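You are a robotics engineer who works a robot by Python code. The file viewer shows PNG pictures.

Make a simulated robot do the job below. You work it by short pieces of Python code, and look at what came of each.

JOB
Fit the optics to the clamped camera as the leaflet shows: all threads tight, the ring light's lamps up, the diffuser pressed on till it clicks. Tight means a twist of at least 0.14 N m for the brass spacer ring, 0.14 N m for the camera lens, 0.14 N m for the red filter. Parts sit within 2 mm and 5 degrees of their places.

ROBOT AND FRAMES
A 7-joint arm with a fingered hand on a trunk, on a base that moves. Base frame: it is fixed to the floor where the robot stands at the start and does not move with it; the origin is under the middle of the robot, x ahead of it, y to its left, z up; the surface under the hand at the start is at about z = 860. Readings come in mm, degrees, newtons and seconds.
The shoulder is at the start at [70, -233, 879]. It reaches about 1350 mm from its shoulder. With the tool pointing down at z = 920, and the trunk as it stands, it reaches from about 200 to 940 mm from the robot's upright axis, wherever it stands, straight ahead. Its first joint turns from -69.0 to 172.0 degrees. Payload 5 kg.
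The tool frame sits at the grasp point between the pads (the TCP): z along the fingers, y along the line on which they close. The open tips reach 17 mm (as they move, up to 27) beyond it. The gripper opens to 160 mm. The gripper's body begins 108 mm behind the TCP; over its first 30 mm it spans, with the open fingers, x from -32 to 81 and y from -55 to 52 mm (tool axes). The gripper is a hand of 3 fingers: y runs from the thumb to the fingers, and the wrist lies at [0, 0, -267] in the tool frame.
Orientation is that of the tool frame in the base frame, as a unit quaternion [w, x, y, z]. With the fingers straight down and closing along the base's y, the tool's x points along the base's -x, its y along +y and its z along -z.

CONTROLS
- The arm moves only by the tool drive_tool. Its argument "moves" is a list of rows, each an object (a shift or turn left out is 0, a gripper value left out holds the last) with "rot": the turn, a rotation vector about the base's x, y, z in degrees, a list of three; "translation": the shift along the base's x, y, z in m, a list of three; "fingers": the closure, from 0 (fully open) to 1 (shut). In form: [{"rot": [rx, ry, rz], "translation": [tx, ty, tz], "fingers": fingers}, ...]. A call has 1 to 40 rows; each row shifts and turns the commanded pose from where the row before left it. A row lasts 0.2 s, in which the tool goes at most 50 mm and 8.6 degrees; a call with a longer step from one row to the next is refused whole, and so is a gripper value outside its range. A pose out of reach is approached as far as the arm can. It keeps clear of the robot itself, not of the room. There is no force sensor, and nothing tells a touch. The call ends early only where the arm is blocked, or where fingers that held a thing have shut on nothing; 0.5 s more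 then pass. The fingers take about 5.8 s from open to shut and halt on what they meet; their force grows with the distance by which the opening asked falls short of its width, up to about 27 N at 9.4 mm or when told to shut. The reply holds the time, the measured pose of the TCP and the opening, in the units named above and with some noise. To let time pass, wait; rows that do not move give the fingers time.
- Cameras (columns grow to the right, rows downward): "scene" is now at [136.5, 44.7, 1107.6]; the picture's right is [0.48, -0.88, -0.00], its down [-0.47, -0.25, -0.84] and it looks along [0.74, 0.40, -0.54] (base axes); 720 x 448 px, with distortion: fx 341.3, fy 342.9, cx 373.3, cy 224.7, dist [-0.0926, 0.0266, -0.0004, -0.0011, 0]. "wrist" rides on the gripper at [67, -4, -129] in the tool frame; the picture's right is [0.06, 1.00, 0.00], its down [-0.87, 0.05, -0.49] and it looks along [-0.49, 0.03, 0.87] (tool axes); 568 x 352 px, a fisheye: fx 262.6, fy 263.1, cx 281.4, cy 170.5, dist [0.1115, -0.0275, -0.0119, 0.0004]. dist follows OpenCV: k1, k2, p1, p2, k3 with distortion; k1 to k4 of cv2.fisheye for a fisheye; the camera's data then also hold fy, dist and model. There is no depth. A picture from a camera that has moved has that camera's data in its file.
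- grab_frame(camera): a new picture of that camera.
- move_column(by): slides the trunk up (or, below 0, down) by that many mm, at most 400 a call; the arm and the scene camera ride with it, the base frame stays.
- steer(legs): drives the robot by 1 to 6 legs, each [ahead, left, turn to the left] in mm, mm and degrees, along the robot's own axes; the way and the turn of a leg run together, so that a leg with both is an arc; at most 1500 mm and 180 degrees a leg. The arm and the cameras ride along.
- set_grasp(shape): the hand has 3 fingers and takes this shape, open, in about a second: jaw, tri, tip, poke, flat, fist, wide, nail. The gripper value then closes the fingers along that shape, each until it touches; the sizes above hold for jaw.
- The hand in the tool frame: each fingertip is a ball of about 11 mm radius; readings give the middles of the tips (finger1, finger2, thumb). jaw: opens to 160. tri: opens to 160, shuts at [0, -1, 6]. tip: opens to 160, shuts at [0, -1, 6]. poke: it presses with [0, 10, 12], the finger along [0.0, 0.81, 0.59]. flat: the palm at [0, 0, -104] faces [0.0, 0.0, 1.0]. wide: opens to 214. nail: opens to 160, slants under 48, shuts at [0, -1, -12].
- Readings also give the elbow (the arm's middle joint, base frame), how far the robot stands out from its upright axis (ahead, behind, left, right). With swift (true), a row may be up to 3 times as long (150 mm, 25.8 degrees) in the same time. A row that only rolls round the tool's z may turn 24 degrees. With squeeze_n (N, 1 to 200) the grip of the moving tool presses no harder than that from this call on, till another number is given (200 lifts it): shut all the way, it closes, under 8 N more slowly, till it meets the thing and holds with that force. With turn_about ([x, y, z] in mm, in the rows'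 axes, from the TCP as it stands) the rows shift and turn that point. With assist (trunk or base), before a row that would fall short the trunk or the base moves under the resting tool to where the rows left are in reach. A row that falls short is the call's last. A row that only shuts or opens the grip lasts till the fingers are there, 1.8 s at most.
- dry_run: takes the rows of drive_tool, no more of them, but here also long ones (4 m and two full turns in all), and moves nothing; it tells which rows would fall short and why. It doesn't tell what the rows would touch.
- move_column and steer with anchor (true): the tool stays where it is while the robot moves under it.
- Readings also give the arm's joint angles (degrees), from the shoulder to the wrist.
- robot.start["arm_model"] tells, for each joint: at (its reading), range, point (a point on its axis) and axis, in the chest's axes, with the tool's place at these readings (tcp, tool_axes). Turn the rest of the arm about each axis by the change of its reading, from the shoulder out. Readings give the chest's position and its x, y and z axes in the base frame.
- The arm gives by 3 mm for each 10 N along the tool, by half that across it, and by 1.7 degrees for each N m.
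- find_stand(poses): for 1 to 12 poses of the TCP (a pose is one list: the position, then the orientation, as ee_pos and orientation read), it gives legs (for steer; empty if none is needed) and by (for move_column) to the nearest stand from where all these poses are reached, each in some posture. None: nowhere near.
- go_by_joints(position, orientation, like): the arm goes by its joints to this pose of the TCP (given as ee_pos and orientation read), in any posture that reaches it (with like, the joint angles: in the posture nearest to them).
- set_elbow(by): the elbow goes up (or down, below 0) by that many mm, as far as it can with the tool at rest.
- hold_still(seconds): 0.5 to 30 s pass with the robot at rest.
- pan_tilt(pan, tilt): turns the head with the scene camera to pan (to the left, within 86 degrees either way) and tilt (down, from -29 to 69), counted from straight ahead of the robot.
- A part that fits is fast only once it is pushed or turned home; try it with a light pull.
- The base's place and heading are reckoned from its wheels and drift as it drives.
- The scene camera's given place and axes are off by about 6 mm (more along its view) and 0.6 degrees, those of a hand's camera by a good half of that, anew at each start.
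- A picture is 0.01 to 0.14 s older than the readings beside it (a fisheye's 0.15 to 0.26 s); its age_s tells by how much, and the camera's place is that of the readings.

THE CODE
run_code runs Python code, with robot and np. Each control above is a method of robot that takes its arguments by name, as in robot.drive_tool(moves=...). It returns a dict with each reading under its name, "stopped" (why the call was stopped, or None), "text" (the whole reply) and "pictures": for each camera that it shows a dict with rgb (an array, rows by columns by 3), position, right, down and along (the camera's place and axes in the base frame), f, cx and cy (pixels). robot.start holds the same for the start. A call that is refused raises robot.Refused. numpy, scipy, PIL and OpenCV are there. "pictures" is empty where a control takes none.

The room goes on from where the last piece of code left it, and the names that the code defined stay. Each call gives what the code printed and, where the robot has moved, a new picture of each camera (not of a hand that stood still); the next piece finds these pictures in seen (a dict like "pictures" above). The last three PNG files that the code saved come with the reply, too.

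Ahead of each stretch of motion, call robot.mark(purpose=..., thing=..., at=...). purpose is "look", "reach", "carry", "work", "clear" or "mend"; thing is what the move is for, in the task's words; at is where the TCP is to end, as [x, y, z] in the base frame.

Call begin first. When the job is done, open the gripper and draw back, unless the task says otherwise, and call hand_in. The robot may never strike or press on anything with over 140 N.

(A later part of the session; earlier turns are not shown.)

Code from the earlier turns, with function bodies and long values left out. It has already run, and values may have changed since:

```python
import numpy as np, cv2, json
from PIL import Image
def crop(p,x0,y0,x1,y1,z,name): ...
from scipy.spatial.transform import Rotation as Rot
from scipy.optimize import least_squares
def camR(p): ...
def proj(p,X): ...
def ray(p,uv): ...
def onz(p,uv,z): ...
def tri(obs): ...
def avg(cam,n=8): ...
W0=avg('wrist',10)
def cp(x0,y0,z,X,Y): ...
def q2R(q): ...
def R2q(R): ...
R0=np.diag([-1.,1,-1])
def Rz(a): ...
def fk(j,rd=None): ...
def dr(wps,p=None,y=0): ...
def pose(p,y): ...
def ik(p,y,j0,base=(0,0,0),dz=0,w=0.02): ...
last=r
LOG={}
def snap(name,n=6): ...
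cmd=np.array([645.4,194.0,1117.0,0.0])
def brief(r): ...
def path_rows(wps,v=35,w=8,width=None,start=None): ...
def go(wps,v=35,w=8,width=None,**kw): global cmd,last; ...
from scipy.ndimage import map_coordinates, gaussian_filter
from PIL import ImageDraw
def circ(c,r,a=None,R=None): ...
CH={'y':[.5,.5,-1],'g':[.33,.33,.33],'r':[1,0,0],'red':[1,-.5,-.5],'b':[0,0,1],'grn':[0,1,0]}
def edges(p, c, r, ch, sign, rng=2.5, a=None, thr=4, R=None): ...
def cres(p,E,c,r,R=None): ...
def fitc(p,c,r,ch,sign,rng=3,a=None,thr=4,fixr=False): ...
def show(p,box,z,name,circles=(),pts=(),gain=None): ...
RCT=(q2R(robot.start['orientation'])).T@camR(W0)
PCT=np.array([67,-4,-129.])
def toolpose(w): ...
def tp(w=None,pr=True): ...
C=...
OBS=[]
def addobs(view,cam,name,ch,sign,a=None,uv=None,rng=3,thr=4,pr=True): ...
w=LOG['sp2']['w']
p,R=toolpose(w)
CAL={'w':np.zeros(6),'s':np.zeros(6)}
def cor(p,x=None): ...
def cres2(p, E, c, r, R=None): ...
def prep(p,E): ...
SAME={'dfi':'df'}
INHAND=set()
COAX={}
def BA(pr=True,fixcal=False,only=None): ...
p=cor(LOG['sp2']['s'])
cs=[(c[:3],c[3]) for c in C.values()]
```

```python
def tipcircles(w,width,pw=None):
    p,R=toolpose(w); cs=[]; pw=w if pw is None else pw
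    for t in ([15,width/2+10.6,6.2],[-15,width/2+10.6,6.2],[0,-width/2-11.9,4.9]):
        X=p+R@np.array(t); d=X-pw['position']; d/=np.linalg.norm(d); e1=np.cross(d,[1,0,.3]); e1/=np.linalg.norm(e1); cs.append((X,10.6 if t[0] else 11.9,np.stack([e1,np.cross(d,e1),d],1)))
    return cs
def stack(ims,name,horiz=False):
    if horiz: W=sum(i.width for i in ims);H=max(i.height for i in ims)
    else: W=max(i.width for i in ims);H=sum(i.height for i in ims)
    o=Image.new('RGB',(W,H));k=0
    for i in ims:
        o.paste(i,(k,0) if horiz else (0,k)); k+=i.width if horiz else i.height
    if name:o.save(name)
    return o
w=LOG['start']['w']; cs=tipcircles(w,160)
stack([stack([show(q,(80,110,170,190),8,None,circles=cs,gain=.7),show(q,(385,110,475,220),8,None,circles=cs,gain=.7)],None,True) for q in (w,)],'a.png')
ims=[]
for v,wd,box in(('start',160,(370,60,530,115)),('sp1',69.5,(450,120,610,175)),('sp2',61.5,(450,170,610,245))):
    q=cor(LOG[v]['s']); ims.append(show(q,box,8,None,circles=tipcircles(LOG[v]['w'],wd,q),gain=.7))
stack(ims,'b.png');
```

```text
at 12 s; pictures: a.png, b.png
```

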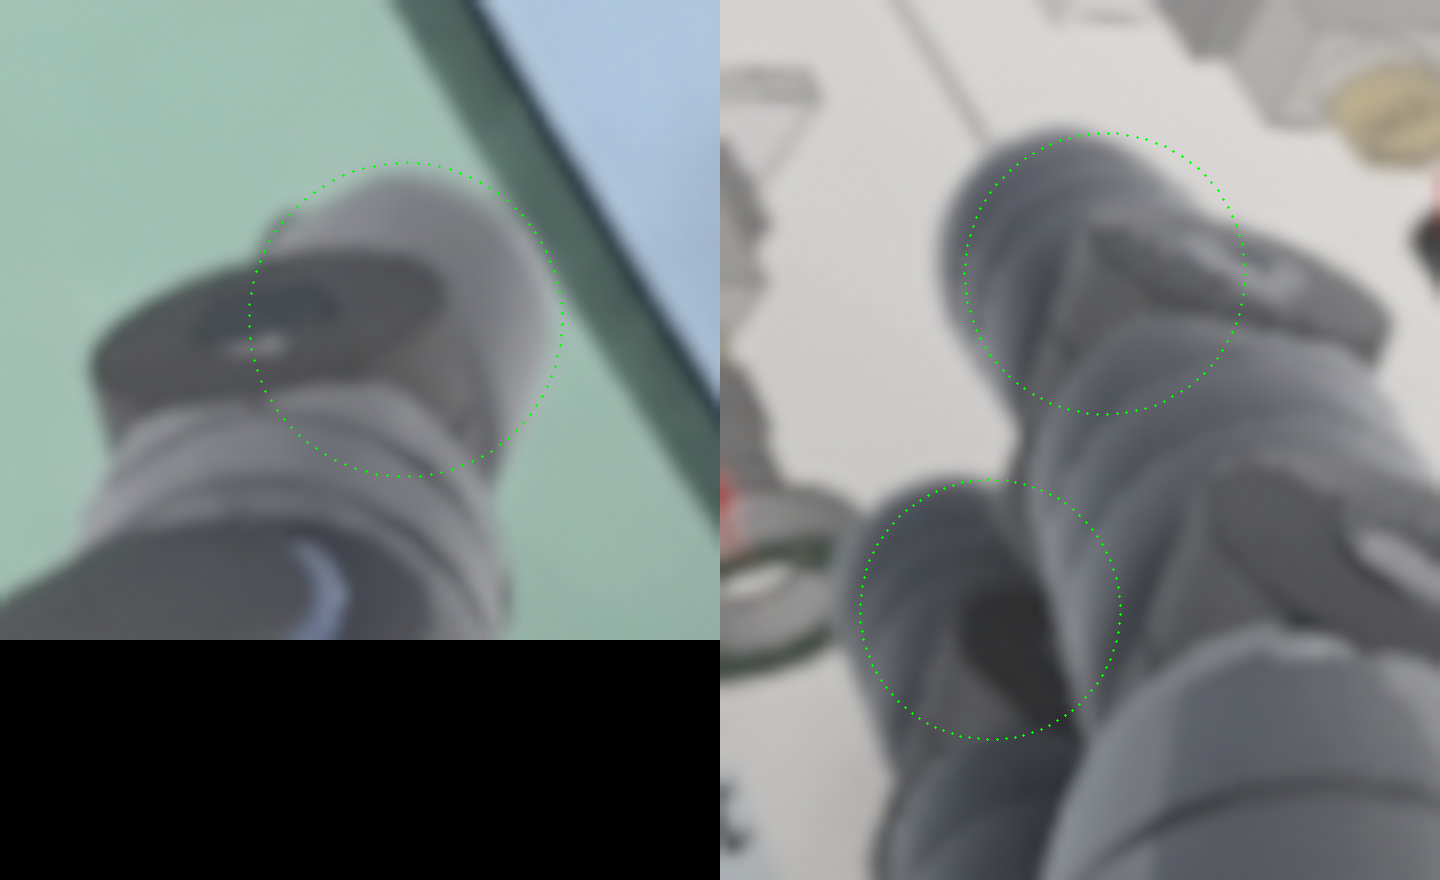

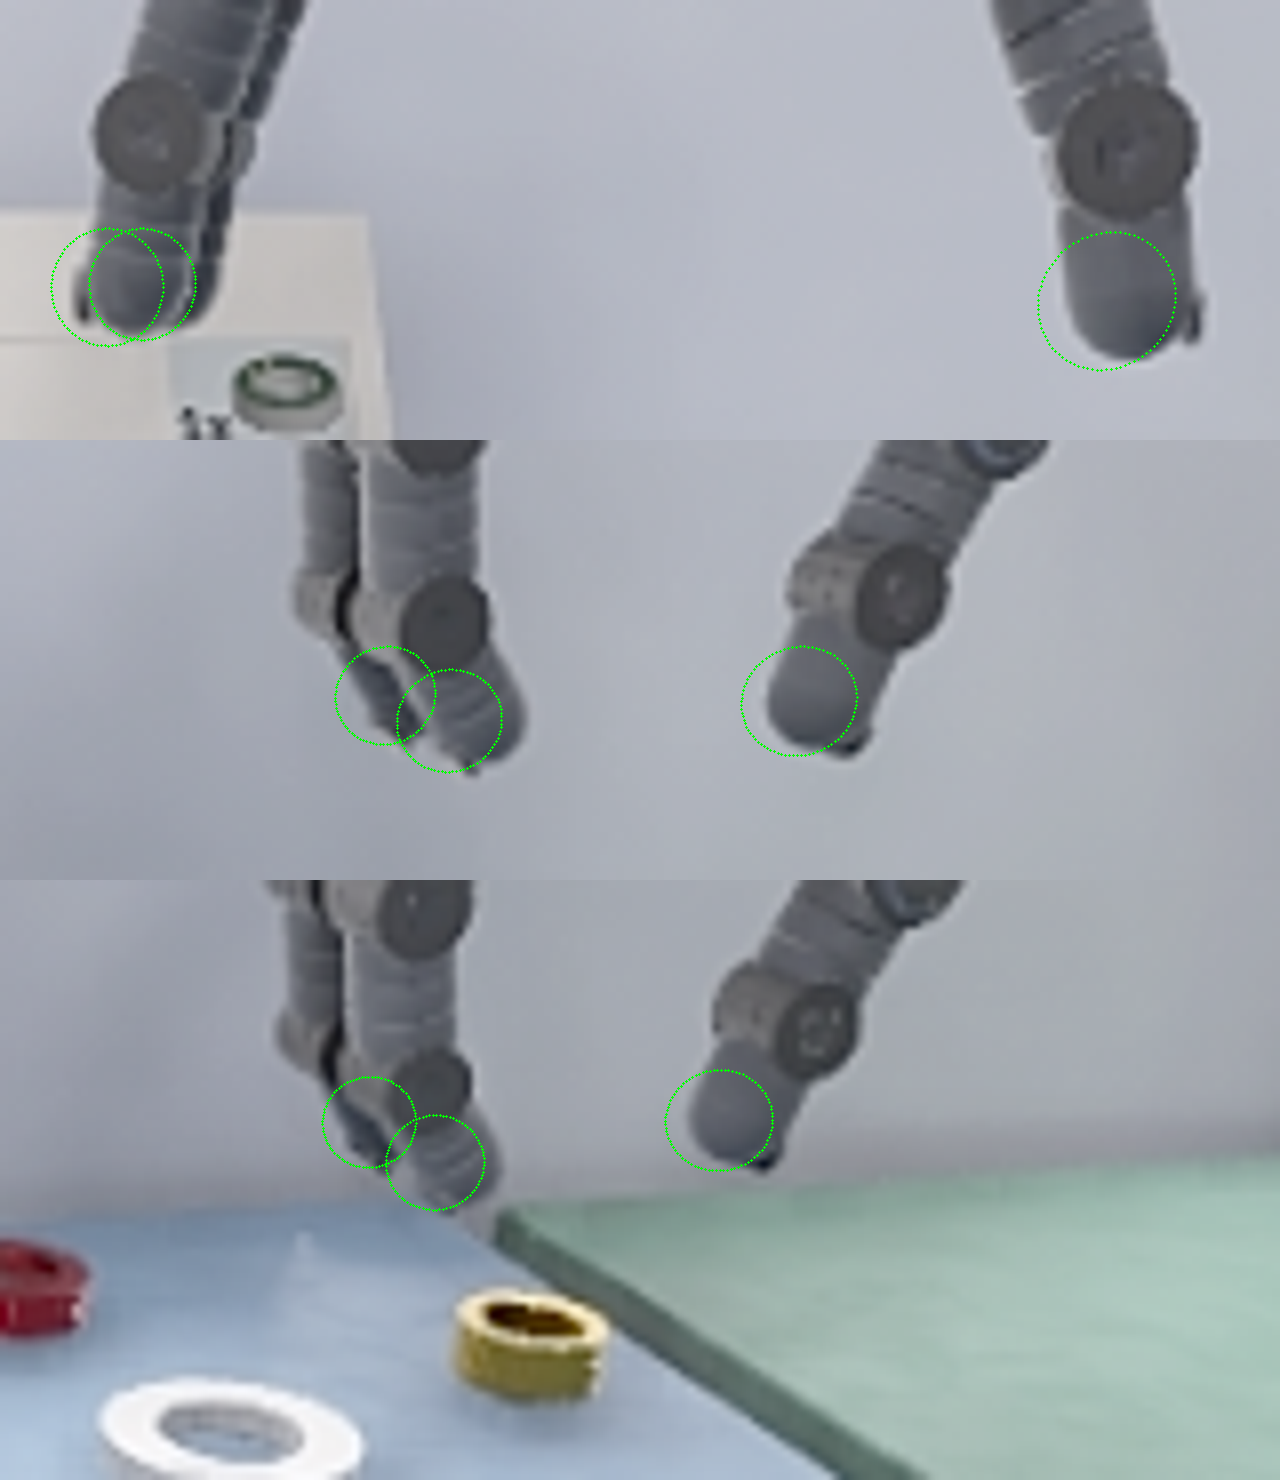

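```python
TIPOBS=[]
def tipc(width): return np.array([[15,width/2+10.6,6.2],[-15,width/2+10.6,6.2],[0,-width/2-11.9,4.9]])
def addtip(view,cam,k,width,a0,a1,duv=(0,0)):
    L=LOG[view]; q=cor(L[cam]) if cam=='s' else L[cam]; cc=tipcircles(L['w'],width,q)[k]
    uv=proj(q,circ(cc[0],cc[1],R=cc[2])); c=uv.mean(0); n=uv-c; n/=np.linalg.norm(n,axis=1)[:,None]; ang=np.degrees(np.arctan2(n[:,1],n[:,0]))
    m=((ang-a0)%360)<=((a1-a0)%360); uv=uv[m]+duv; n=n[m]; ss=np.arange(-2.5,2.51,.1)
    XY=uv[:,None]+ss[None,:,None]*n[:,None]; PR=map_coordinates(L[cam]['img']@np.array([0,.6,.4]),[XY[...,1],XY[...,0]],order=3)
    g=PR[:,10:]-PR[:,:-10]; i=g.argmax(1); E=uv+n*ss[i+5][:,None]; E=E[(i>0)&(i<g.shape[1]-1)][::2]
    TIPOBS.append((view,cam,k,width,E))
addtip('start','s',2,160,70,180,(2.7,-1.2)); addtip('start','s',0,160,70,130,(3,-1.4)); addtip('start','s',1,160,0,70,(2.7,-1))
addtip('sp1','s',2,69.5,90,200,(3,-1)); addtip('sp1','s',0,69.5,-20,80,(3,-1))
addtip('sp2','s',2,61.5,90,200,(2.8,-1)); addtip('sp2','s',0,61.5,-20,70,(2.4,-.7))
addtip('start','w',2,160,-110,10,(-1,1)); addtip('start','w',0,160,160,290,(-3,-.7)); addtip('start','w',1,160,200,280,(-3,-.7))
for v,wd in(('sp1',69.5),('sp2',61.5)):
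    addtip(v,'w',0,wd,130,280,(-2,0)); addtip(v,'w',1,wd,130,280 if v=='sp2' else 240,(-2,0))
addtip('sp1','w',2,69.5,-120,-50,(-.5,.5))
RT=np.array([10.6,11.9])
def BA(pr=True,fixcal=False,only=None):
    global RT
    ob=[o for o in OBS if only is None or o[2] in only]
    names=sorted({o[2] for o in ob}); pre=[prep(LOG[o[0]][o[1]],o[3]) for o in ob]
    tpre=[prep(LOG[o[0]][o[1]],o[4])[0] for o in TIPOBS]
    x0=np.r_[CAL['w'],CAL['s'],np.concatenate([C[n] for n in names]),RT,0]
    TP={v:toolpose(LOG[v]['w']) for v in LOG}
    def f(x,split=False):
        c={n:x[12+4*i:16+4*i] for i,n in enumerate(names)}; out=[]; cache={}
        def cam(v,k):
            if (v,k) not in cache: cache[v,k]=cor(LOG[v][k],x[:6] if k=='w' else x[6:12])
            return cache[v,k]
        for o,E in zip(ob,pre):
            p=cam(o[0],o[1]); k=c[o[2]]
            if o[2] in INHAND:
                tp_,R=TP[o[0]]; e=cres2(p,E,tp_+R@k[:3],k[3],R)
            else: e=cres2(p,E,k[:3],k[3])
            out.append(e)
        for o,V in zip(TIPOBS,tpre):
            p=cam(o[0],o[1]); tp_,R=TP[o[0]]; d=(tp_+R@tipc(o[3])[o[2]]-p['position'])@camR(p); D=np.linalg.norm(d)
            out.append((np.arccos(V@d/D)-np.arcsin(x[-3+(o[2]==2)]/D))*p['f']-x[-1])
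        if split: return out
        out=[np.sign(e)*np.sqrt(2*(np.sqrt(1+(e/.25)**2)-1))*.25/.5 for e in out]
        if fixcal: out.append((x[:12]-x0[:12])*1e3)
        else: out+= [x[:6]/[2,2,3,.3,.3,.3],x[6:12]/[4,4,6,.5,.5,.5]]
        for a,b in SAME.items():
            if a in c and b in c: out.append((c[a][:3]-c[b][:3])*20)
        for a,b in COAX.items():
            if a in c and b in c: out.append((c[a][:2]-c[b][:2])*10)
        out.append((x[12:]-x0[12:])/30); out.append([x[-1]/.3])
        return np.concatenate(out)
    o=least_squares(f,x0,method='lm',max_nfev=40*len(x0),ftol=1e-5); x=o.x; sd=np.sqrt(np.diag(np.linalg.inv(o.jac.T@o.jac)))
    CAL['w']=x[:6];CAL['s']=x[6:12];RT=x[-3:-1]
    if pr: print('w',x[:6],sd[:6]);print('s',x[6:12],sd[6:12],x[-3:])
    for i,n in enumerate(names):
        C[n]=list(x[12+4*i:16+4*i]); 
        if pr: print(n,x[12+4*i:16+4*i].round(2),sd[12+4*i:16+4*i].round(2))
    if pr: print([(a[0],a[1],a[2],round(float(np.sqrt(np.mean(e**2))),2)) for a,e in zip(ob+TIPOBS,f(x,True))])
OBS=[o for o in OBS if o[:3]!=('start','w','sp')]; addobs('start','w','sp','r',-1,rng=2,uv=(183.8,145.5))
BA()
```

```text
start w sp [749.964  46.586 880.842] 17.84 72 0.1
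w [ 0.92  -0.612 -1.497 -0.409  0.279  0.242] [0.195 0.175 0.25  0.042 0.041 0.061]
s [-7.551 -3.586  8.627 -0.11   0.179 -0.088] [0.894 1.355 0.872 0.12  0.077 0.083] [ 9.884 11.108 -0.014]
df [686.35 121.15 872.23  29.02] [0.14 0.24 0.29 0.06]
dfi [686.35 121.14 872.22  16.38] [0.14 0.24 0.29 0.05]
red [760.12 175.59 878.45  21.13] [13.29  1.13 26.83  1.53]
rl [552.88 102.36 879.15  29.39] [0.22 0.34 0.46 0.11]
rli [552.87 102.37 879.14  15.89] [0.22 0.34 0.46 0.1 ]
sp [751.11  49.59 881.19  17.57] [0.13 0.17 0.36 0.05]
[('sp1', 'w', 'sp', 0.3), ('sp2', 'w', 'sp', 0.22), ('start', 'w', 'df', 0.24), ('start', 'w', 'dfi', 0.25), ('sp1', 'w', 'df', 0.31), ('sp1', 'w', 'dfi', 0.32), ('sp2', 'w', 'df', 0.25), ('sp2', 'w', 'dfi', 0.29), ('start', 'w', 'red', 0.39), ('start', 's', 'df', 0.13), ('start', 's', 'dfi', 0.15), ('sp2', 's', 'df', 0.13), ('sp2', 's', 'dfi', 0.14), ('start', 's', 'sp', 0.25), ('sp2', 's', 'sp', 0.21), ('start', 'w', 'rl', 0.11), ('start', 'w', 'rli', 0.14), ('sp2', 's', 'rl', 0.36), ('sp2', 's', 'rli', 0.21), ('start', 'w', 'sp', 0.26), ('start', 's', 2, 0.27), ('start', 's', 0, 0.66), ('start', 's', 1, 0.78), ('sp1', 's', 2, 0.37), ('sp1', 's', 0, 0.41), ('sp2', 's', 2, 0.64), ('sp2', 's', 0, 0.38), ('start', 'w', 2, 0.59), ('start', 'w', 0, 0.62), ('start', 'w', 1, 0.53), ('sp1', 'w', 0, 0.45), ('sp1', 'w', 1, 0.24), ('sp2', 'w', 0, 0.3), ('sp2', 'w', 1, 0.35), ('sp1', 'w', 2, 0.57)]
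at 12 s; pictures: none, as the robot has not moved
```

```python
def sync():
    global cmd
    p,e=tp(pr=False); cmd=np.r_[p,cmd[3]]
o=fitc(cor(LOG['sp2']['w']),C['sp'][:3],C['sp'][3],'y',-1); print(o[0],o[1])
sync()
go([(751.9,47.3,905,25),(751.9,47.3,885,25)],v=15,width=54); tp(); L=snap('sp3')
o=fitc(cor(L['w']),C['sp'][:3],C['sp'][3],'y',-1); print(o[0],o[1],o[3])
show(cor(L['w']),(190,100,390,230),6,'a.png',circles=[(C['sp'][:3],C['sp'][3])],pts=[o[2]])
show(cor(L['s']),(470,180,570,260),12,'b.png',circles=[(C['sp'][:3],C['sp'][3])]);
```

```text
[751.248  49.517 881.192] 17.46787816972106
t 13.1 stopped None ee [753.9, 44.6, 883.2] yaw,ry,rx [25.182  0.137  0.087] w 55.3 tips [[14.1, 36.5, 6.1], [-15.7, 37.5, 6.5], [-0.3, -39.3, 3.8]] j [140.9, 14.0, -132.0, 87.3, -67.5, 49.9, 39.6] chest [-49.4, 125.4, 877.1]
tool [752.66  45.38 883.82] yaw,ry,rx [25.135  0.441  0.133] | minus cmd [ 0.76 -1.92 -1.18] 0.135
sp3 cmd [751.9  47.3 885.   25. ] ee [753.9, 44.6, 883.2] cam in tool [  67.216   -3.097 -129.906]
[749.098  48.714 881.192] 17.123886215866445 0.0111070807468725
at 13 s; pictures: scene, wrist, a.png, b.png
```

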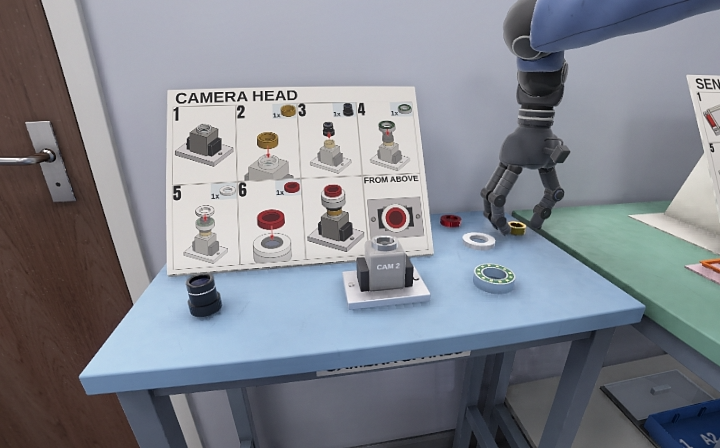

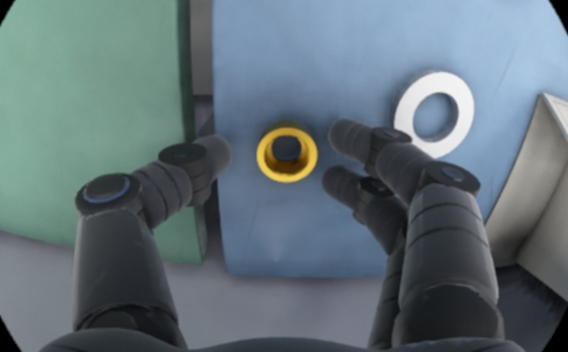

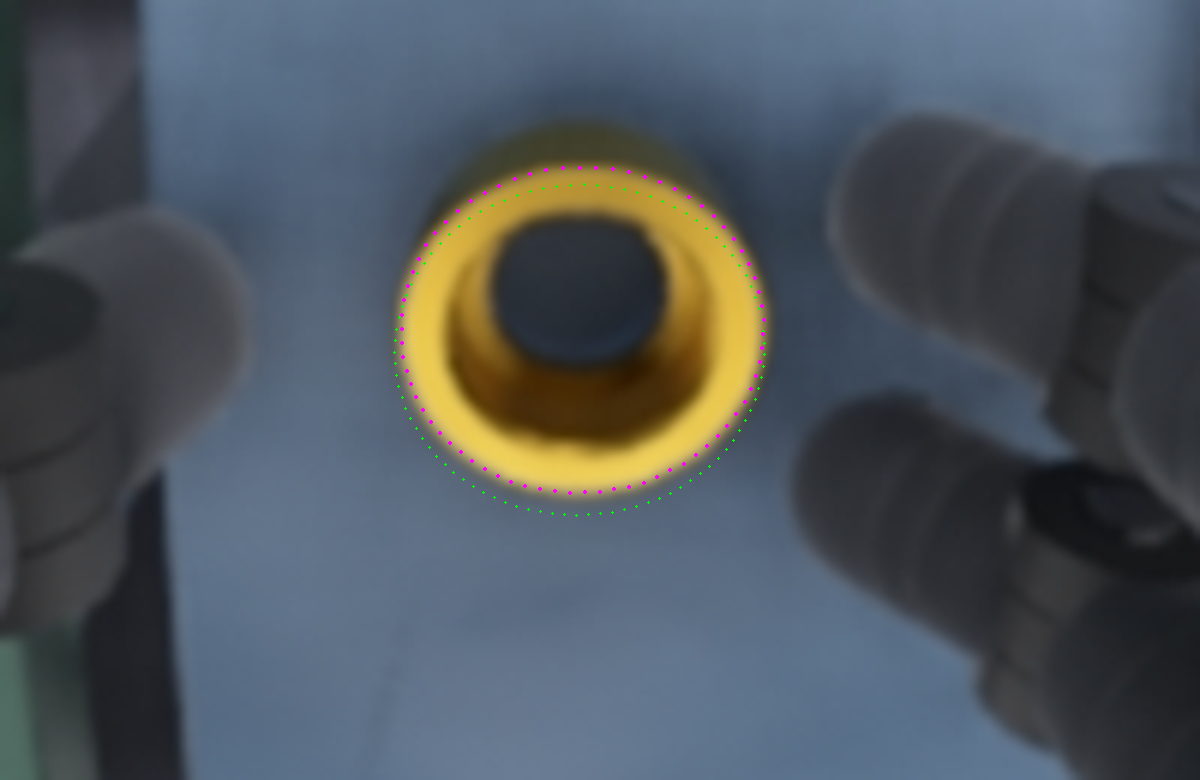

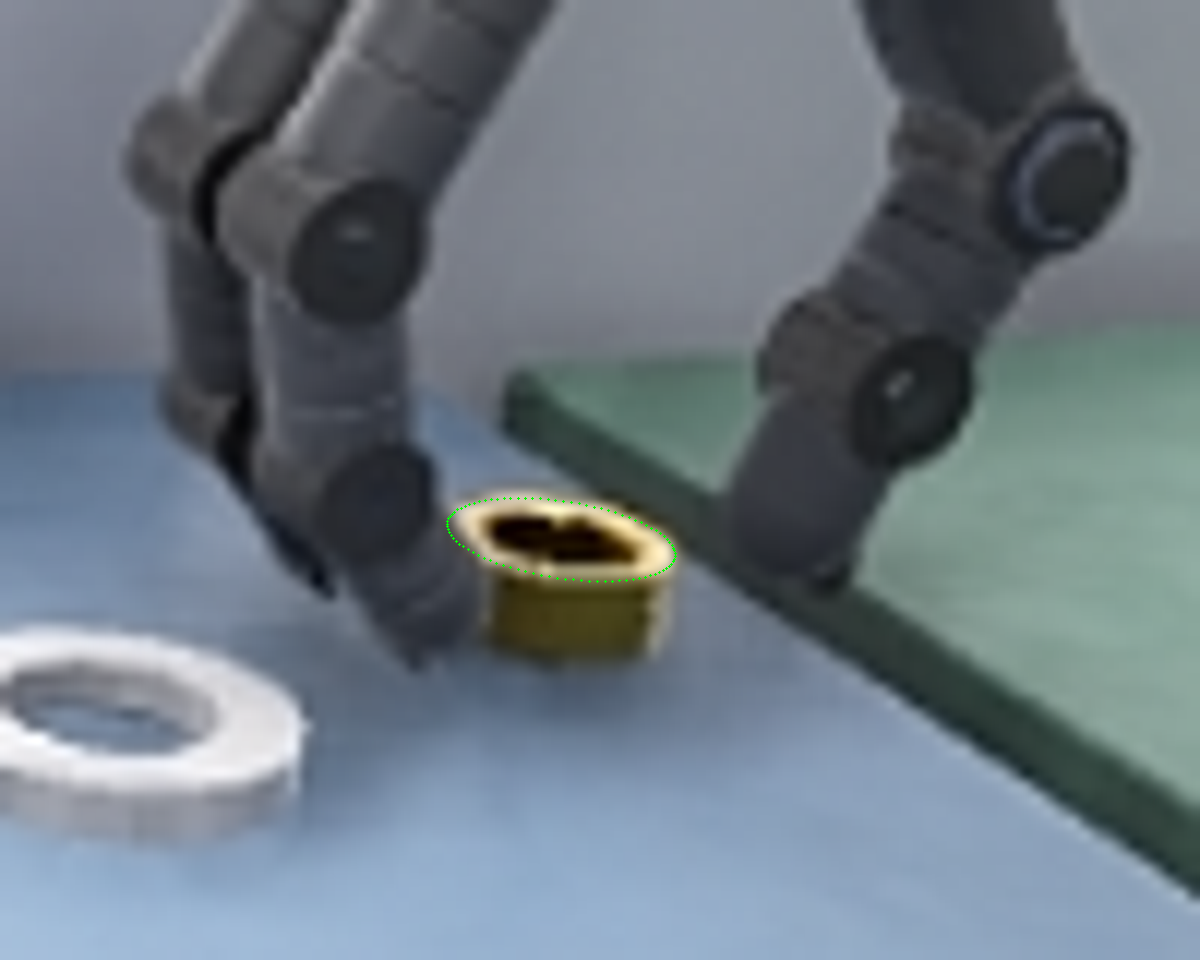

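```python
tp(); L=snap('sp3b'); print(L['w']['age_s'])
for v in('sp3','sp3b'):
    q=cor(LOG[v]['w'])
    o=fitc(q,C['sp'][:3],C['sp'][3],'y',-1); print(o[0],o[1],o[3])
    o=fitc(q,C['df'][:3],C['df'][3],'r',-1,a=np.arange(40,240,5)); print(o[0],o[1],o[3])
    o=fitc(q,C['dfi'][:3],C['dfi'][3],'r',1); print(o[0],o[1],o[3])
print(np.abs(LOG['sp3']['w']['img']-L['w']['img']).max())
```

```text
tool [752.66  45.38 883.82] yaw,ry,rx [25.135  0.441  0.133] | minus cmd [ 0.76 -1.92 -1.18] 0.135
sp3b cmd [751.9  47.3 885.   25. ] ee [753.9, 44.6, 883.2] cam in tool [  67.216   -3.097 -129.906]
0.197
[749.098  48.714 881.192] 17.123886215866445 0.0111070807468725
[685.79  118.786 872.226] 28.30561745357499 0.09050859976852507
[685.773 118.67  872.221] 16.233834128823382 0.09235654813036957
[749.097  48.713 881.192] 17.123474182810153 0.09341198245937798
[685.772 118.79  872.226] 28.291642930203487 0.083364408390636
[685.771 118.674 872.221] 16.234041421016247 0.09770812996347432
3.5
at 13 s; pictures: none, as the robot has not moved
```

```python
del LOG['sp3b']
def addobs(view,cam,name,ch,sign,a=None,uv=None,rng=3,thr=4,pr=True):
    p=cor(LOG[view][cam]); c=np.array(C[name][:3],float)
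    if name in INHAND:
        t,R=toolpose(LOG[view]['w']); c=t+R@c
    if uv is not None: c=onz(p,uv,c[2])[0]
    o=fitc(p,c,C[name][3],ch,sign,rng,a,thr)
    if pr: print(view,cam,name,o[0],round(o[1],2),len(o[2]),round(o[3],2))
    OBS[:]=[x for x in OBS if x[:3]!=(view,cam,name)]+[(view,cam,name,o[2])]; return o
addobs('sp3','w','sp','y',-1,rng=4); addobs('sp3','w','df','r',-1,a=np.arange(40,240,5),rng=4); addobs('sp3','w','dfi','r',1,rng=4)
keep=TIPOBS; TIPOBS=[]; BA(); TIPOBS=keep; BA()
for v in LOG:
    for o in OBS:
        if o[0]==v and o[1]=='w' and o[2] in('sp','df','dfi'):
            q=cor(LOG[v]['w']); E=prep(q,o[3]); c=C[o[2]]
            x=least_squares(lambda x:cres2(q,E,[x[0],x[1],c[2]],x[2]),[c[0],c[1],c[3]]).x; print(v,o[2],x)
```

```text
sp3 w sp [749.097  48.712 881.192] 17.12 72 0.01
sp3 w df [685.793 118.787 872.226] 28.31 40 0.1
sp3 w dfi [685.775 118.672 872.221] 16.23 72 0.1
w [ 1.314 -6.881 -8.549 -0.038  0.208  0.141] [1.235 1.219 2.035 0.043 0.071 0.124]
s [-10.013   0.329 -11.933  -0.255   0.033   0.191] [2.386 2.399 1.975 0.166 0.14  0.151] [ 9.884 11.108  0.   ]
df [676.75 118.81 868.69  29.57] [0.7  1.05 2.26 0.06]
dfi [676.76 118.8  868.68  16.79] [0.7  1.05 2.26 0.04]
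red [751.76 174.42 874.43  21.43] [13.16  1.45 26.92  1.53]
rl [541.23  99.62 875.91  29.94] [0.79 1.32 2.23 0.12]
rli [541.22  99.63 875.9   16.19] [0.79 1.32 2.23 0.11]
sp [743.34  45.89 877.08  18.01] [0.79 0.94 2.28 0.05]
[('sp1', 'w', 'sp', 0.33), ('sp2', 'w', 'sp', 1.16), ('start', 'w', 'df', 0.15), ('start', 'w', 'dfi', 0.34), ('sp1', 'w', 'df', 0.21), ('sp1', 'w', 'dfi', 0.19), ('sp2', 'w', 'df', 0.75), ('sp2', 'w', 'dfi', 0.85), ('start', 'w', 'red', 0.39), ('start', 's', 'df', 0.13), ('start', 's', 'dfi', 0.15), ('sp2', 's', 'df', 0.14), ('sp2', 's', 'dfi', 0.15), ('start', 's', 'sp', 0.23), ('sp2', 's', 'sp', 0.19), ('start', 'w', 'rl', 0.1), ('start', 'w', 'rli', 0.15), ('sp2', 's', 'rl', 0.34), ('sp2', 's', 'rli', 0.23), ('start', 'w', 'sp', 0.18), ('sp3', 'w', 'sp', 0.17), ('sp3', 'w', 'df', 0.28), ('sp3', 'w', 'dfi', 0.34)]
w [-0.113  1.221 -2.607  0.167  0.541 -0.003] [0.176 0.142 0.228 0.031 0.033 0.054]
s [-5.103 -3.265  2.117 -0.354 -0.212 -0.249] [0.826 1.268 0.691 0.113 0.073 0.069] [ 9.649 10.294  0.397]
df [684.8  121.04 870.03  29.08] [0.11 0.21 0.24 0.06]
dfi [684.83 121.03 870.02  16.56] [0.11 0.21 0.24 0.04]
red [758.05 176.13 877.39  21.13] [13.02  1.01 26.97  1.53]
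rl [550.59 100.91 877.56  29.61] [0.2  0.3  0.41 0.11]
rli [550.58 100.92 877.54  16.  ] [0.2  0.3  0.41 0.1 ]
sp [750.62  49.25 878.82  17.66] [0.13 0.15 0.31 0.04]
[('sp1', 'w', 'sp', 0.38), ('sp2', 'w', 'sp', 1.12), ('start', 'w', 'df', 0.38), ('start', 'w', 'dfi', 0.35), ('sp1', 'w', 'df', 0.63), ('sp1', 'w', 'dfi', 0.57), ('sp2', 'w', 'df', 0.97), ('sp2', 'w', 'dfi', 0.98), ('start', 'w', 'red', 0.38), ('start', 's', 'df', 0.14), ('start', 's', 'dfi', 0.16), ('sp2', 's', 'df', 0.13), ('sp2', 's', 'dfi', 0.15), ('start', 's', 'sp', 0.24), ('sp2', 's', 'sp', 0.21), ('start', 'w', 'rl', 0.14), ('start', 'w', 'rli', 0.12), ('sp2', 's', 'rl', 0.34), ('sp2', 's', 'rli', 0.23), ('start', 'w', 'sp', 0.23), ('sp3', 'w', 'sp', 0.29), ('sp3', 'w', 'df', 0.37), ('sp3', 'w', 'dfi', 0.49), ('start', 's', 2, 0.17), ('start', 's', 0, 0.41), ('start', 's', 1, 0.07), ('sp1', 's', 2, 0.22), ('sp1', 's', 0, 0.24), ('sp2', 's', 2, 0.16), ('sp2', 's', 0, 0.24), ('start', 'w', 2, 0.7), ('start', 'w', 0, 0.6), ('start', 'w', 1, 0.77), ('sp1', 'w', 0, 0.52), ('sp1', 'w', 1, 0.26), ('sp2', 'w', 0, 0.32), ('sp2', 'w', 1, 0.36), ('sp1', 'w', 2, 0.48)]
start df [684.903 120.371  29.37 ]
start dfi [684.896 120.601  16.165]
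start sp [750.614  49.032  17.958]
sp1 sp [750.124  49.279  17.845]
sp1 df [684.177 121.605  29.475]
sp1 dfi [684.144 121.596  16.611]
sp2 sp [751.859  49.581  17.771]
sp2 df [685.498 122.15   29.57 ]
sp2 dfi [685.387 122.048  16.781]
sp3 sp [750.46   49.161  17.543]
sp3 df [684.704 120.797  28.896]
sp3 dfi [684.922 120.575  16.648]
at 13 s; pictures: none, as the robot has not moved
```

```python
for v in LOG: print(v,LOG[v]['s']['position'],LOG[v]['r']['chest axes'][2])
def grip(width=0,force=None,extra=0):
    global last
    kw={} if force is None else {'squeeze_n':force}
    last=robot.drive_tool(moves=[{'fingers':float(1-width/160)}]+[{'translation':[0,0,0]}]*extra,**kw); brief(last)
sync()
go([cmd+[-1.3,1.8,-4.5,0]],v=8); tp(); snap('sp4')
grip(0,14); tp(); L=snap('sp5')
def intool(v,name,ch,sign,**k):
    L=LOG[v]; t,R=toolpose(L['w']); c=np.array(C[name][:3])
    if name in INHAND: c=t+R@c
    o=fitc(cor(L['w']),c,C[name][3],ch,sign,**k); print(v,name,o[0],round(o[1],2),'in tool',R.T@(o[0]-t)); return o
intool('sp4','sp','y',-1,rng=4); o=intool('sp5','sp','y',-1,rng=4)
show(cor(L['w']),(190,100,390,230),6,'a.png',pts=[o[2]])
show(cor(L['s']),(470,180,570,260),12,'b.png',circles=[(C['sp'][:3],C['sp'][3])]);
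```

```text
start [  94.6  152.2 1124.9] [0.0036, -0.0011, 1.0]
sp1 [  95.2  150.9 1124.9] [0.004, -0.002, 1.0]
sp2 [  95.4  150.4 1125.1] [0.0043, -0.0025, 1.0]
sp3 [  95.7  150.4 1125. ] [0.0045, -0.0025, 1.0]
t 13.8 stopped None ee [753.0, 47.8, 879.2] yaw,ry,rx [25.182  0.249  0.062] w 55.3 tips [[14.1, 36.5, 6.1], [-15.7, 37.5, 6.5], [-0.3, -39.3, 3.8]] j [140.7, 14.1, -131.6, 87.8, -67.3, 49.5, 40.3] chest [-49.4, 125.5, 877.1]
tool [752.54  49.16 880.27] yaw,ry,rx [25.164  0.313  0.156] | minus cmd [1.17 1.98 0.94] 0.164
sp4 cmd [751.362  47.179 879.325  25.   ] ee [753.0, 47.8, 879.2] cam in tool [  66.806   -2.8   -130.078]
t 15.9 stopped None ee [753.1, 47.5, 879.4] yaw,ry,rx [25.182  0.137  0.087] w 26.4 tips [[14.6, 22.3, 6.5], [-15.2, 22.3, 5.4], [1.3, -25.0, 3.9]] j [140.7, 14.1, -131.6, 87.8, -67.3, 49.5, 40.2] chest [-49.4, 125.4, 877.1]
tool [752.66  48.89 880.39] yaw,ry,rx [25.152  0.305  0.174] | minus cmd [1.3  1.71 1.06] 0.152
sp5 cmd [751.362  47.179 879.325  25.   ] ee [753.1, 47.5, 879.4] cam in tool [  66.551   -2.857 -130.106]
sp4 sp [751.819  50.334 878.818] 17.62 in tool [0.145 1.358 1.457]
sp5 sp [752.778  50.679 878.818] 17.81 in tool [-0.873  1.562  1.573]
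at 16 s; pictures: scene, wrist, a.png, b.png
```

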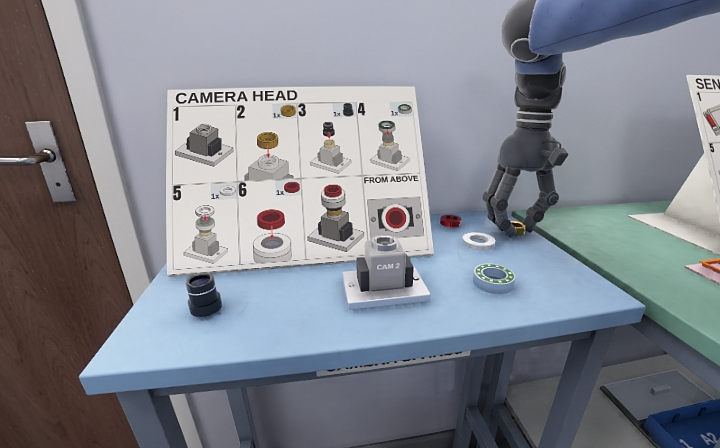

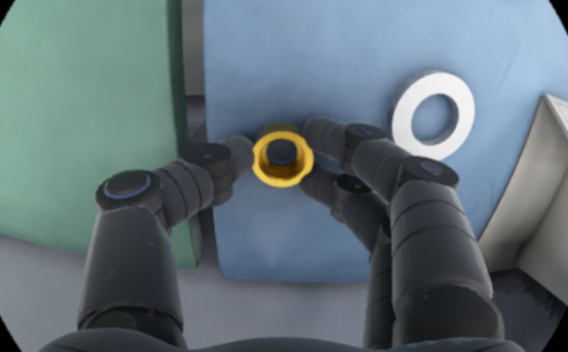

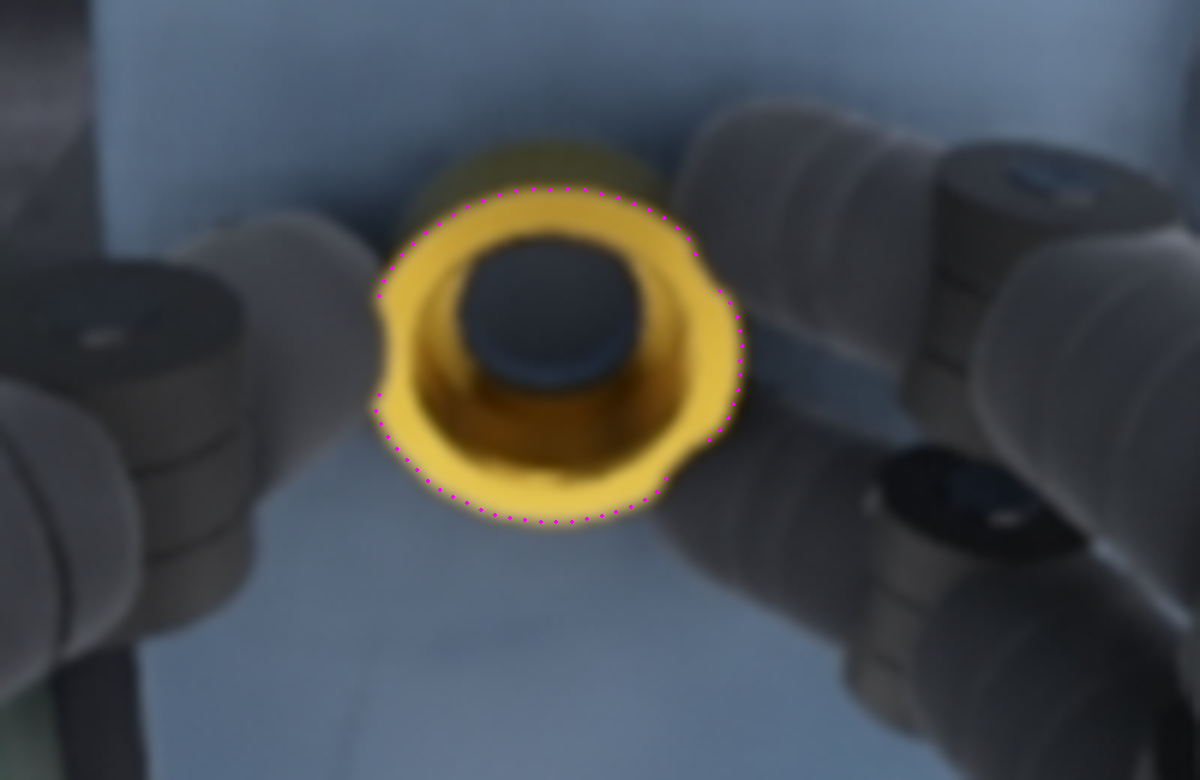

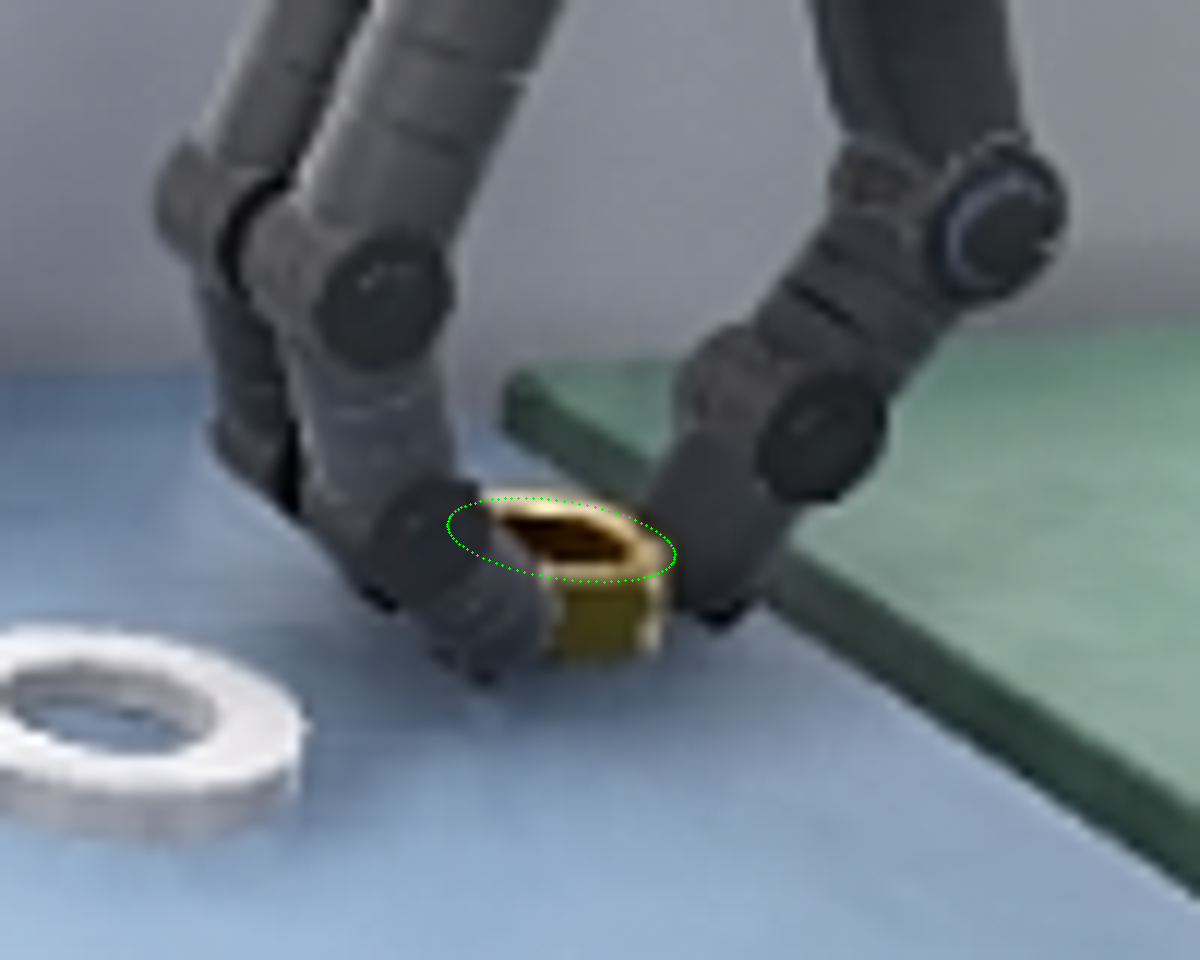

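```python
cmd=np.array([752.3,48.3,880.0,25.])
q=cor(LOG['sp5']['s'])
for z in (932,936,940): print(onz(q,(385.5,241),z))
wps=[(750,49,925,32),(620,125,1000,140),(501,252,1005,258)]
rows=[];p=cmd.copy()
for w_ in wps+[(501,252,950,258),(501,252,950,100),(501,252,950,-60)]:
    d=np.array(w_)-p; p=np.array(w_,float); rows.append({'translation':list(d[:3]/1000),'rot':[0,0,float(d[3])]})
t=robot.dry_run(moves=rows)['text']; print(t)
if t.startswith('every'):
    robot.mark(purpose='carry',thing='brass spacer ring',at=[501,252,955])
    go(wps,v=30,w=8.4); tp(); L=snap('m1')
    show(cor(L['w']),(190,60,390,210),6,'a.png')
    show(cor(L['s']),(335,165,435,275),10,'b.png');
```

```text
[[501.686 251.016 932.   ]]
[[493.403 249.072 936.   ]]
[[485.119 247.129 940.   ]]
every row is in reach
fingertips at the last pose, as now bent (base frame): [[512.0, 275.0, 943.0], [527.0, 249.0, 943.0], [479.0, 238.0, 945.0]]
t 22.6 stopped None ee [502.2, 250.5, 1004.9] yaw,ry,rx [-102.09     0.233    0.106] w 25.5 tips [[14.6, 22.3, 6.5], [-15.2, 22.3, 5.4], [1.3, -25.0, 3.9]] j [158.5, 7.0, -117.4, 102.1, -55.3, 62.7, -159.5] chest [-51.1, 127.7, 877.4]
tool [ 500.47  250.2  1005.29] yaw,ry,rx [257.833   0.097   0.107] | minus cmd [-0.53 -1.8   0.29] -0.167
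m1 cmd [ 501.  252. 1005.  258.] ee [502.2, 250.5, 1004.9] cam in tool [  66.287   -5.84  -129.412]
at 23 s; pictures: scene, wrist, a.png, b.png
```

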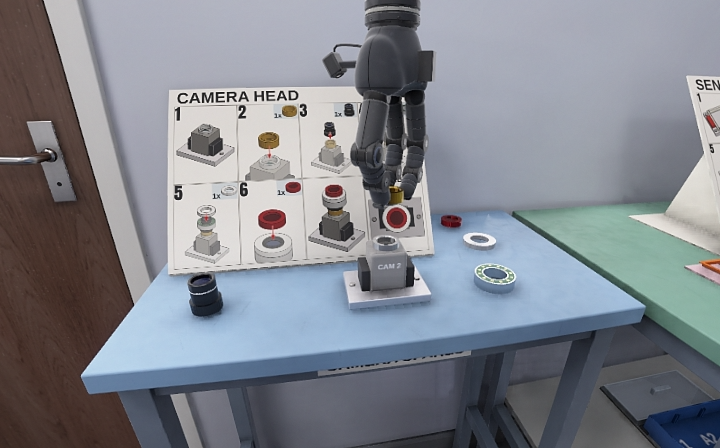

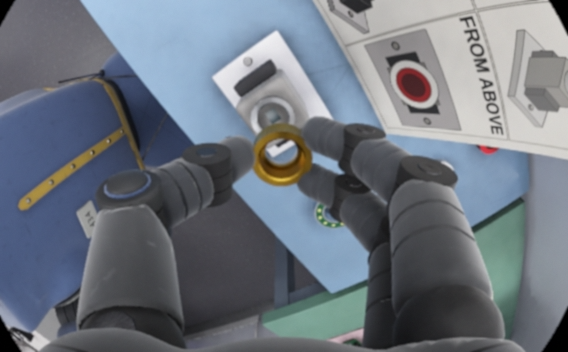

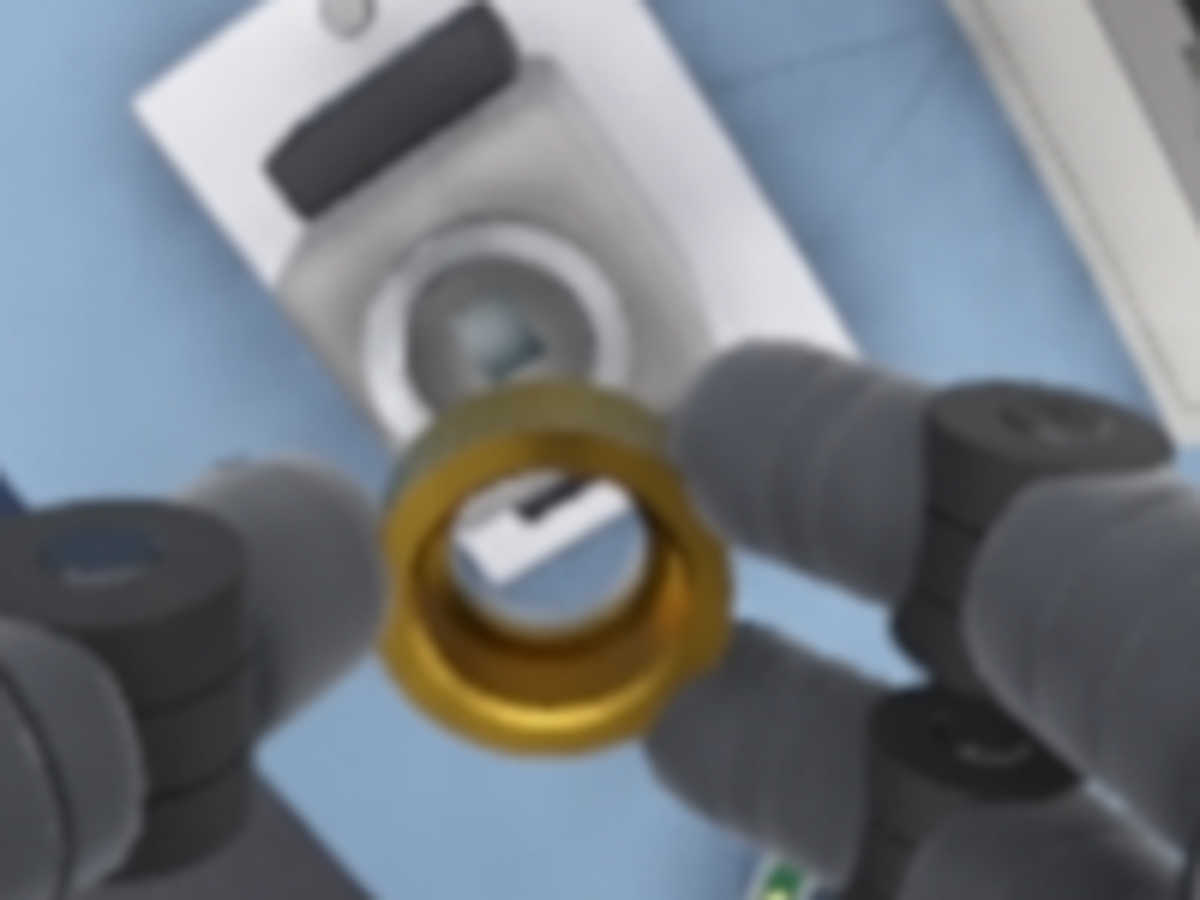

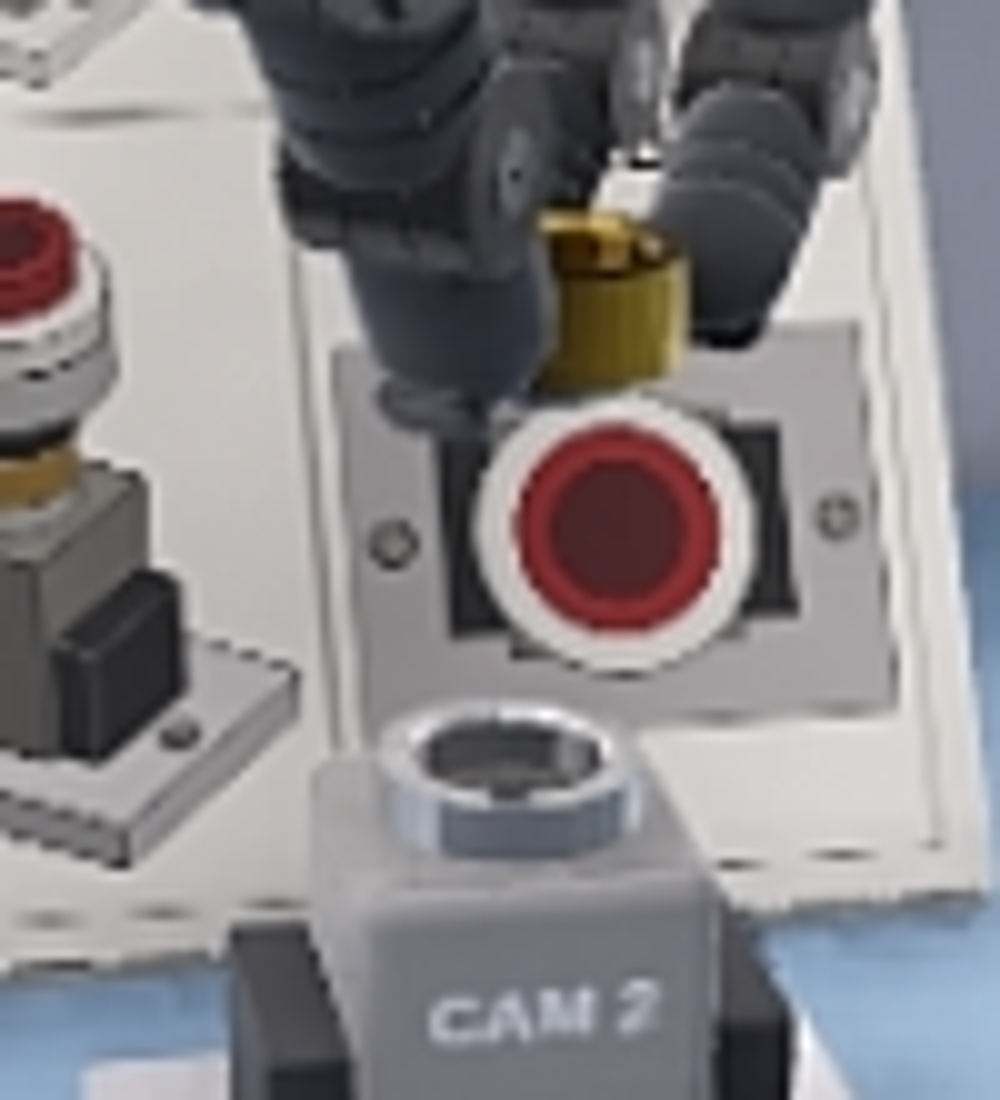

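```python
q=cor(LOG['m1']['w']); qs=cor(LOG['m1']['s'])
X,e=tri([(q,np.array(cp(190,60,6,499,348))),(qs,np.array(cp(335,165,10,510,757)))]); print(X,e)
C['mti']=list(X)+[13]; C['mt']=list(X)+[17]; SAME['mti']='mt'
o1=addobs('m1','w','mti','g',1,a=np.arange(78-95,78+120,5),rng=2)
o2=addobs('m1','w','mt','b',-1,a=np.arange(78-80,78+120,5),rng=2,thr=3)
o3=addobs('m1','s','mti','g',1,rng=1.5); addobs('sp2','s','mti','g',1,rng=1.5); addobs('start','s','mti','g',1,rng=1.5)
q1=cor(LOG['sp1']['w'])
o4=addobs('sp1','w','mti','g',1,a=np.arange(-130,60,5),rng=2); o5=addobs('sp1','w','mt','g',-1,a=np.arange(-130,60,5),rng=2)
addobs('sp4','w','sp','y',-1,rng=4); addobs('sp4','w','df','r',-1,a=np.arange(40,240,5),rng=4); addobs('sp4','w','dfi','r',1,rng=4)
cs=[(c[:3],c[3]) for c in C.values()]
show(q,(200,20,400,240),5,'a.png',pts=[o1[2],o2[2]],circles=cs)
show(q1,(460,0,568,70),10,'b.png',pts=[o4[2],o5[2]],circles=cs)
show(qs,(335,225,440,315),11,'c.png',pts=[o3[2]],circles=cs);
```

```text
[495.877 252.224 935.244] [array([0.67 , 1.276]), array([-0.834,  0.234])]
m1 w mti [495.419 253.162 935.244] 12.95 43 0.28
m1 w mt [495.079 252.346 935.244] 17.71 40 0.1
m1 s mti [496.995 251.288 935.244] 12.15 72 0.11
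sp2 s mti [496.758 250.972 935.244] 11.79 72 0.12
start s mti [496.735 251.034 935.244] 11.87 72 0.14
sp1 w mti [490.128 248.213 935.244] 5.38 28 0.27
sp1 w mt [489.509 256.525 935.244] 18.06 30 0.05
sp4 w sp [751.819  50.334 878.818] 17.62 72 0.09
sp4 w df [685.849 122.085 870.033] 29.02 40 0.09
sp4 w dfi [686.006 121.887 870.019] 16.7 72 0.09
at 23 s; pictures: a.png, b.png, c.png
```

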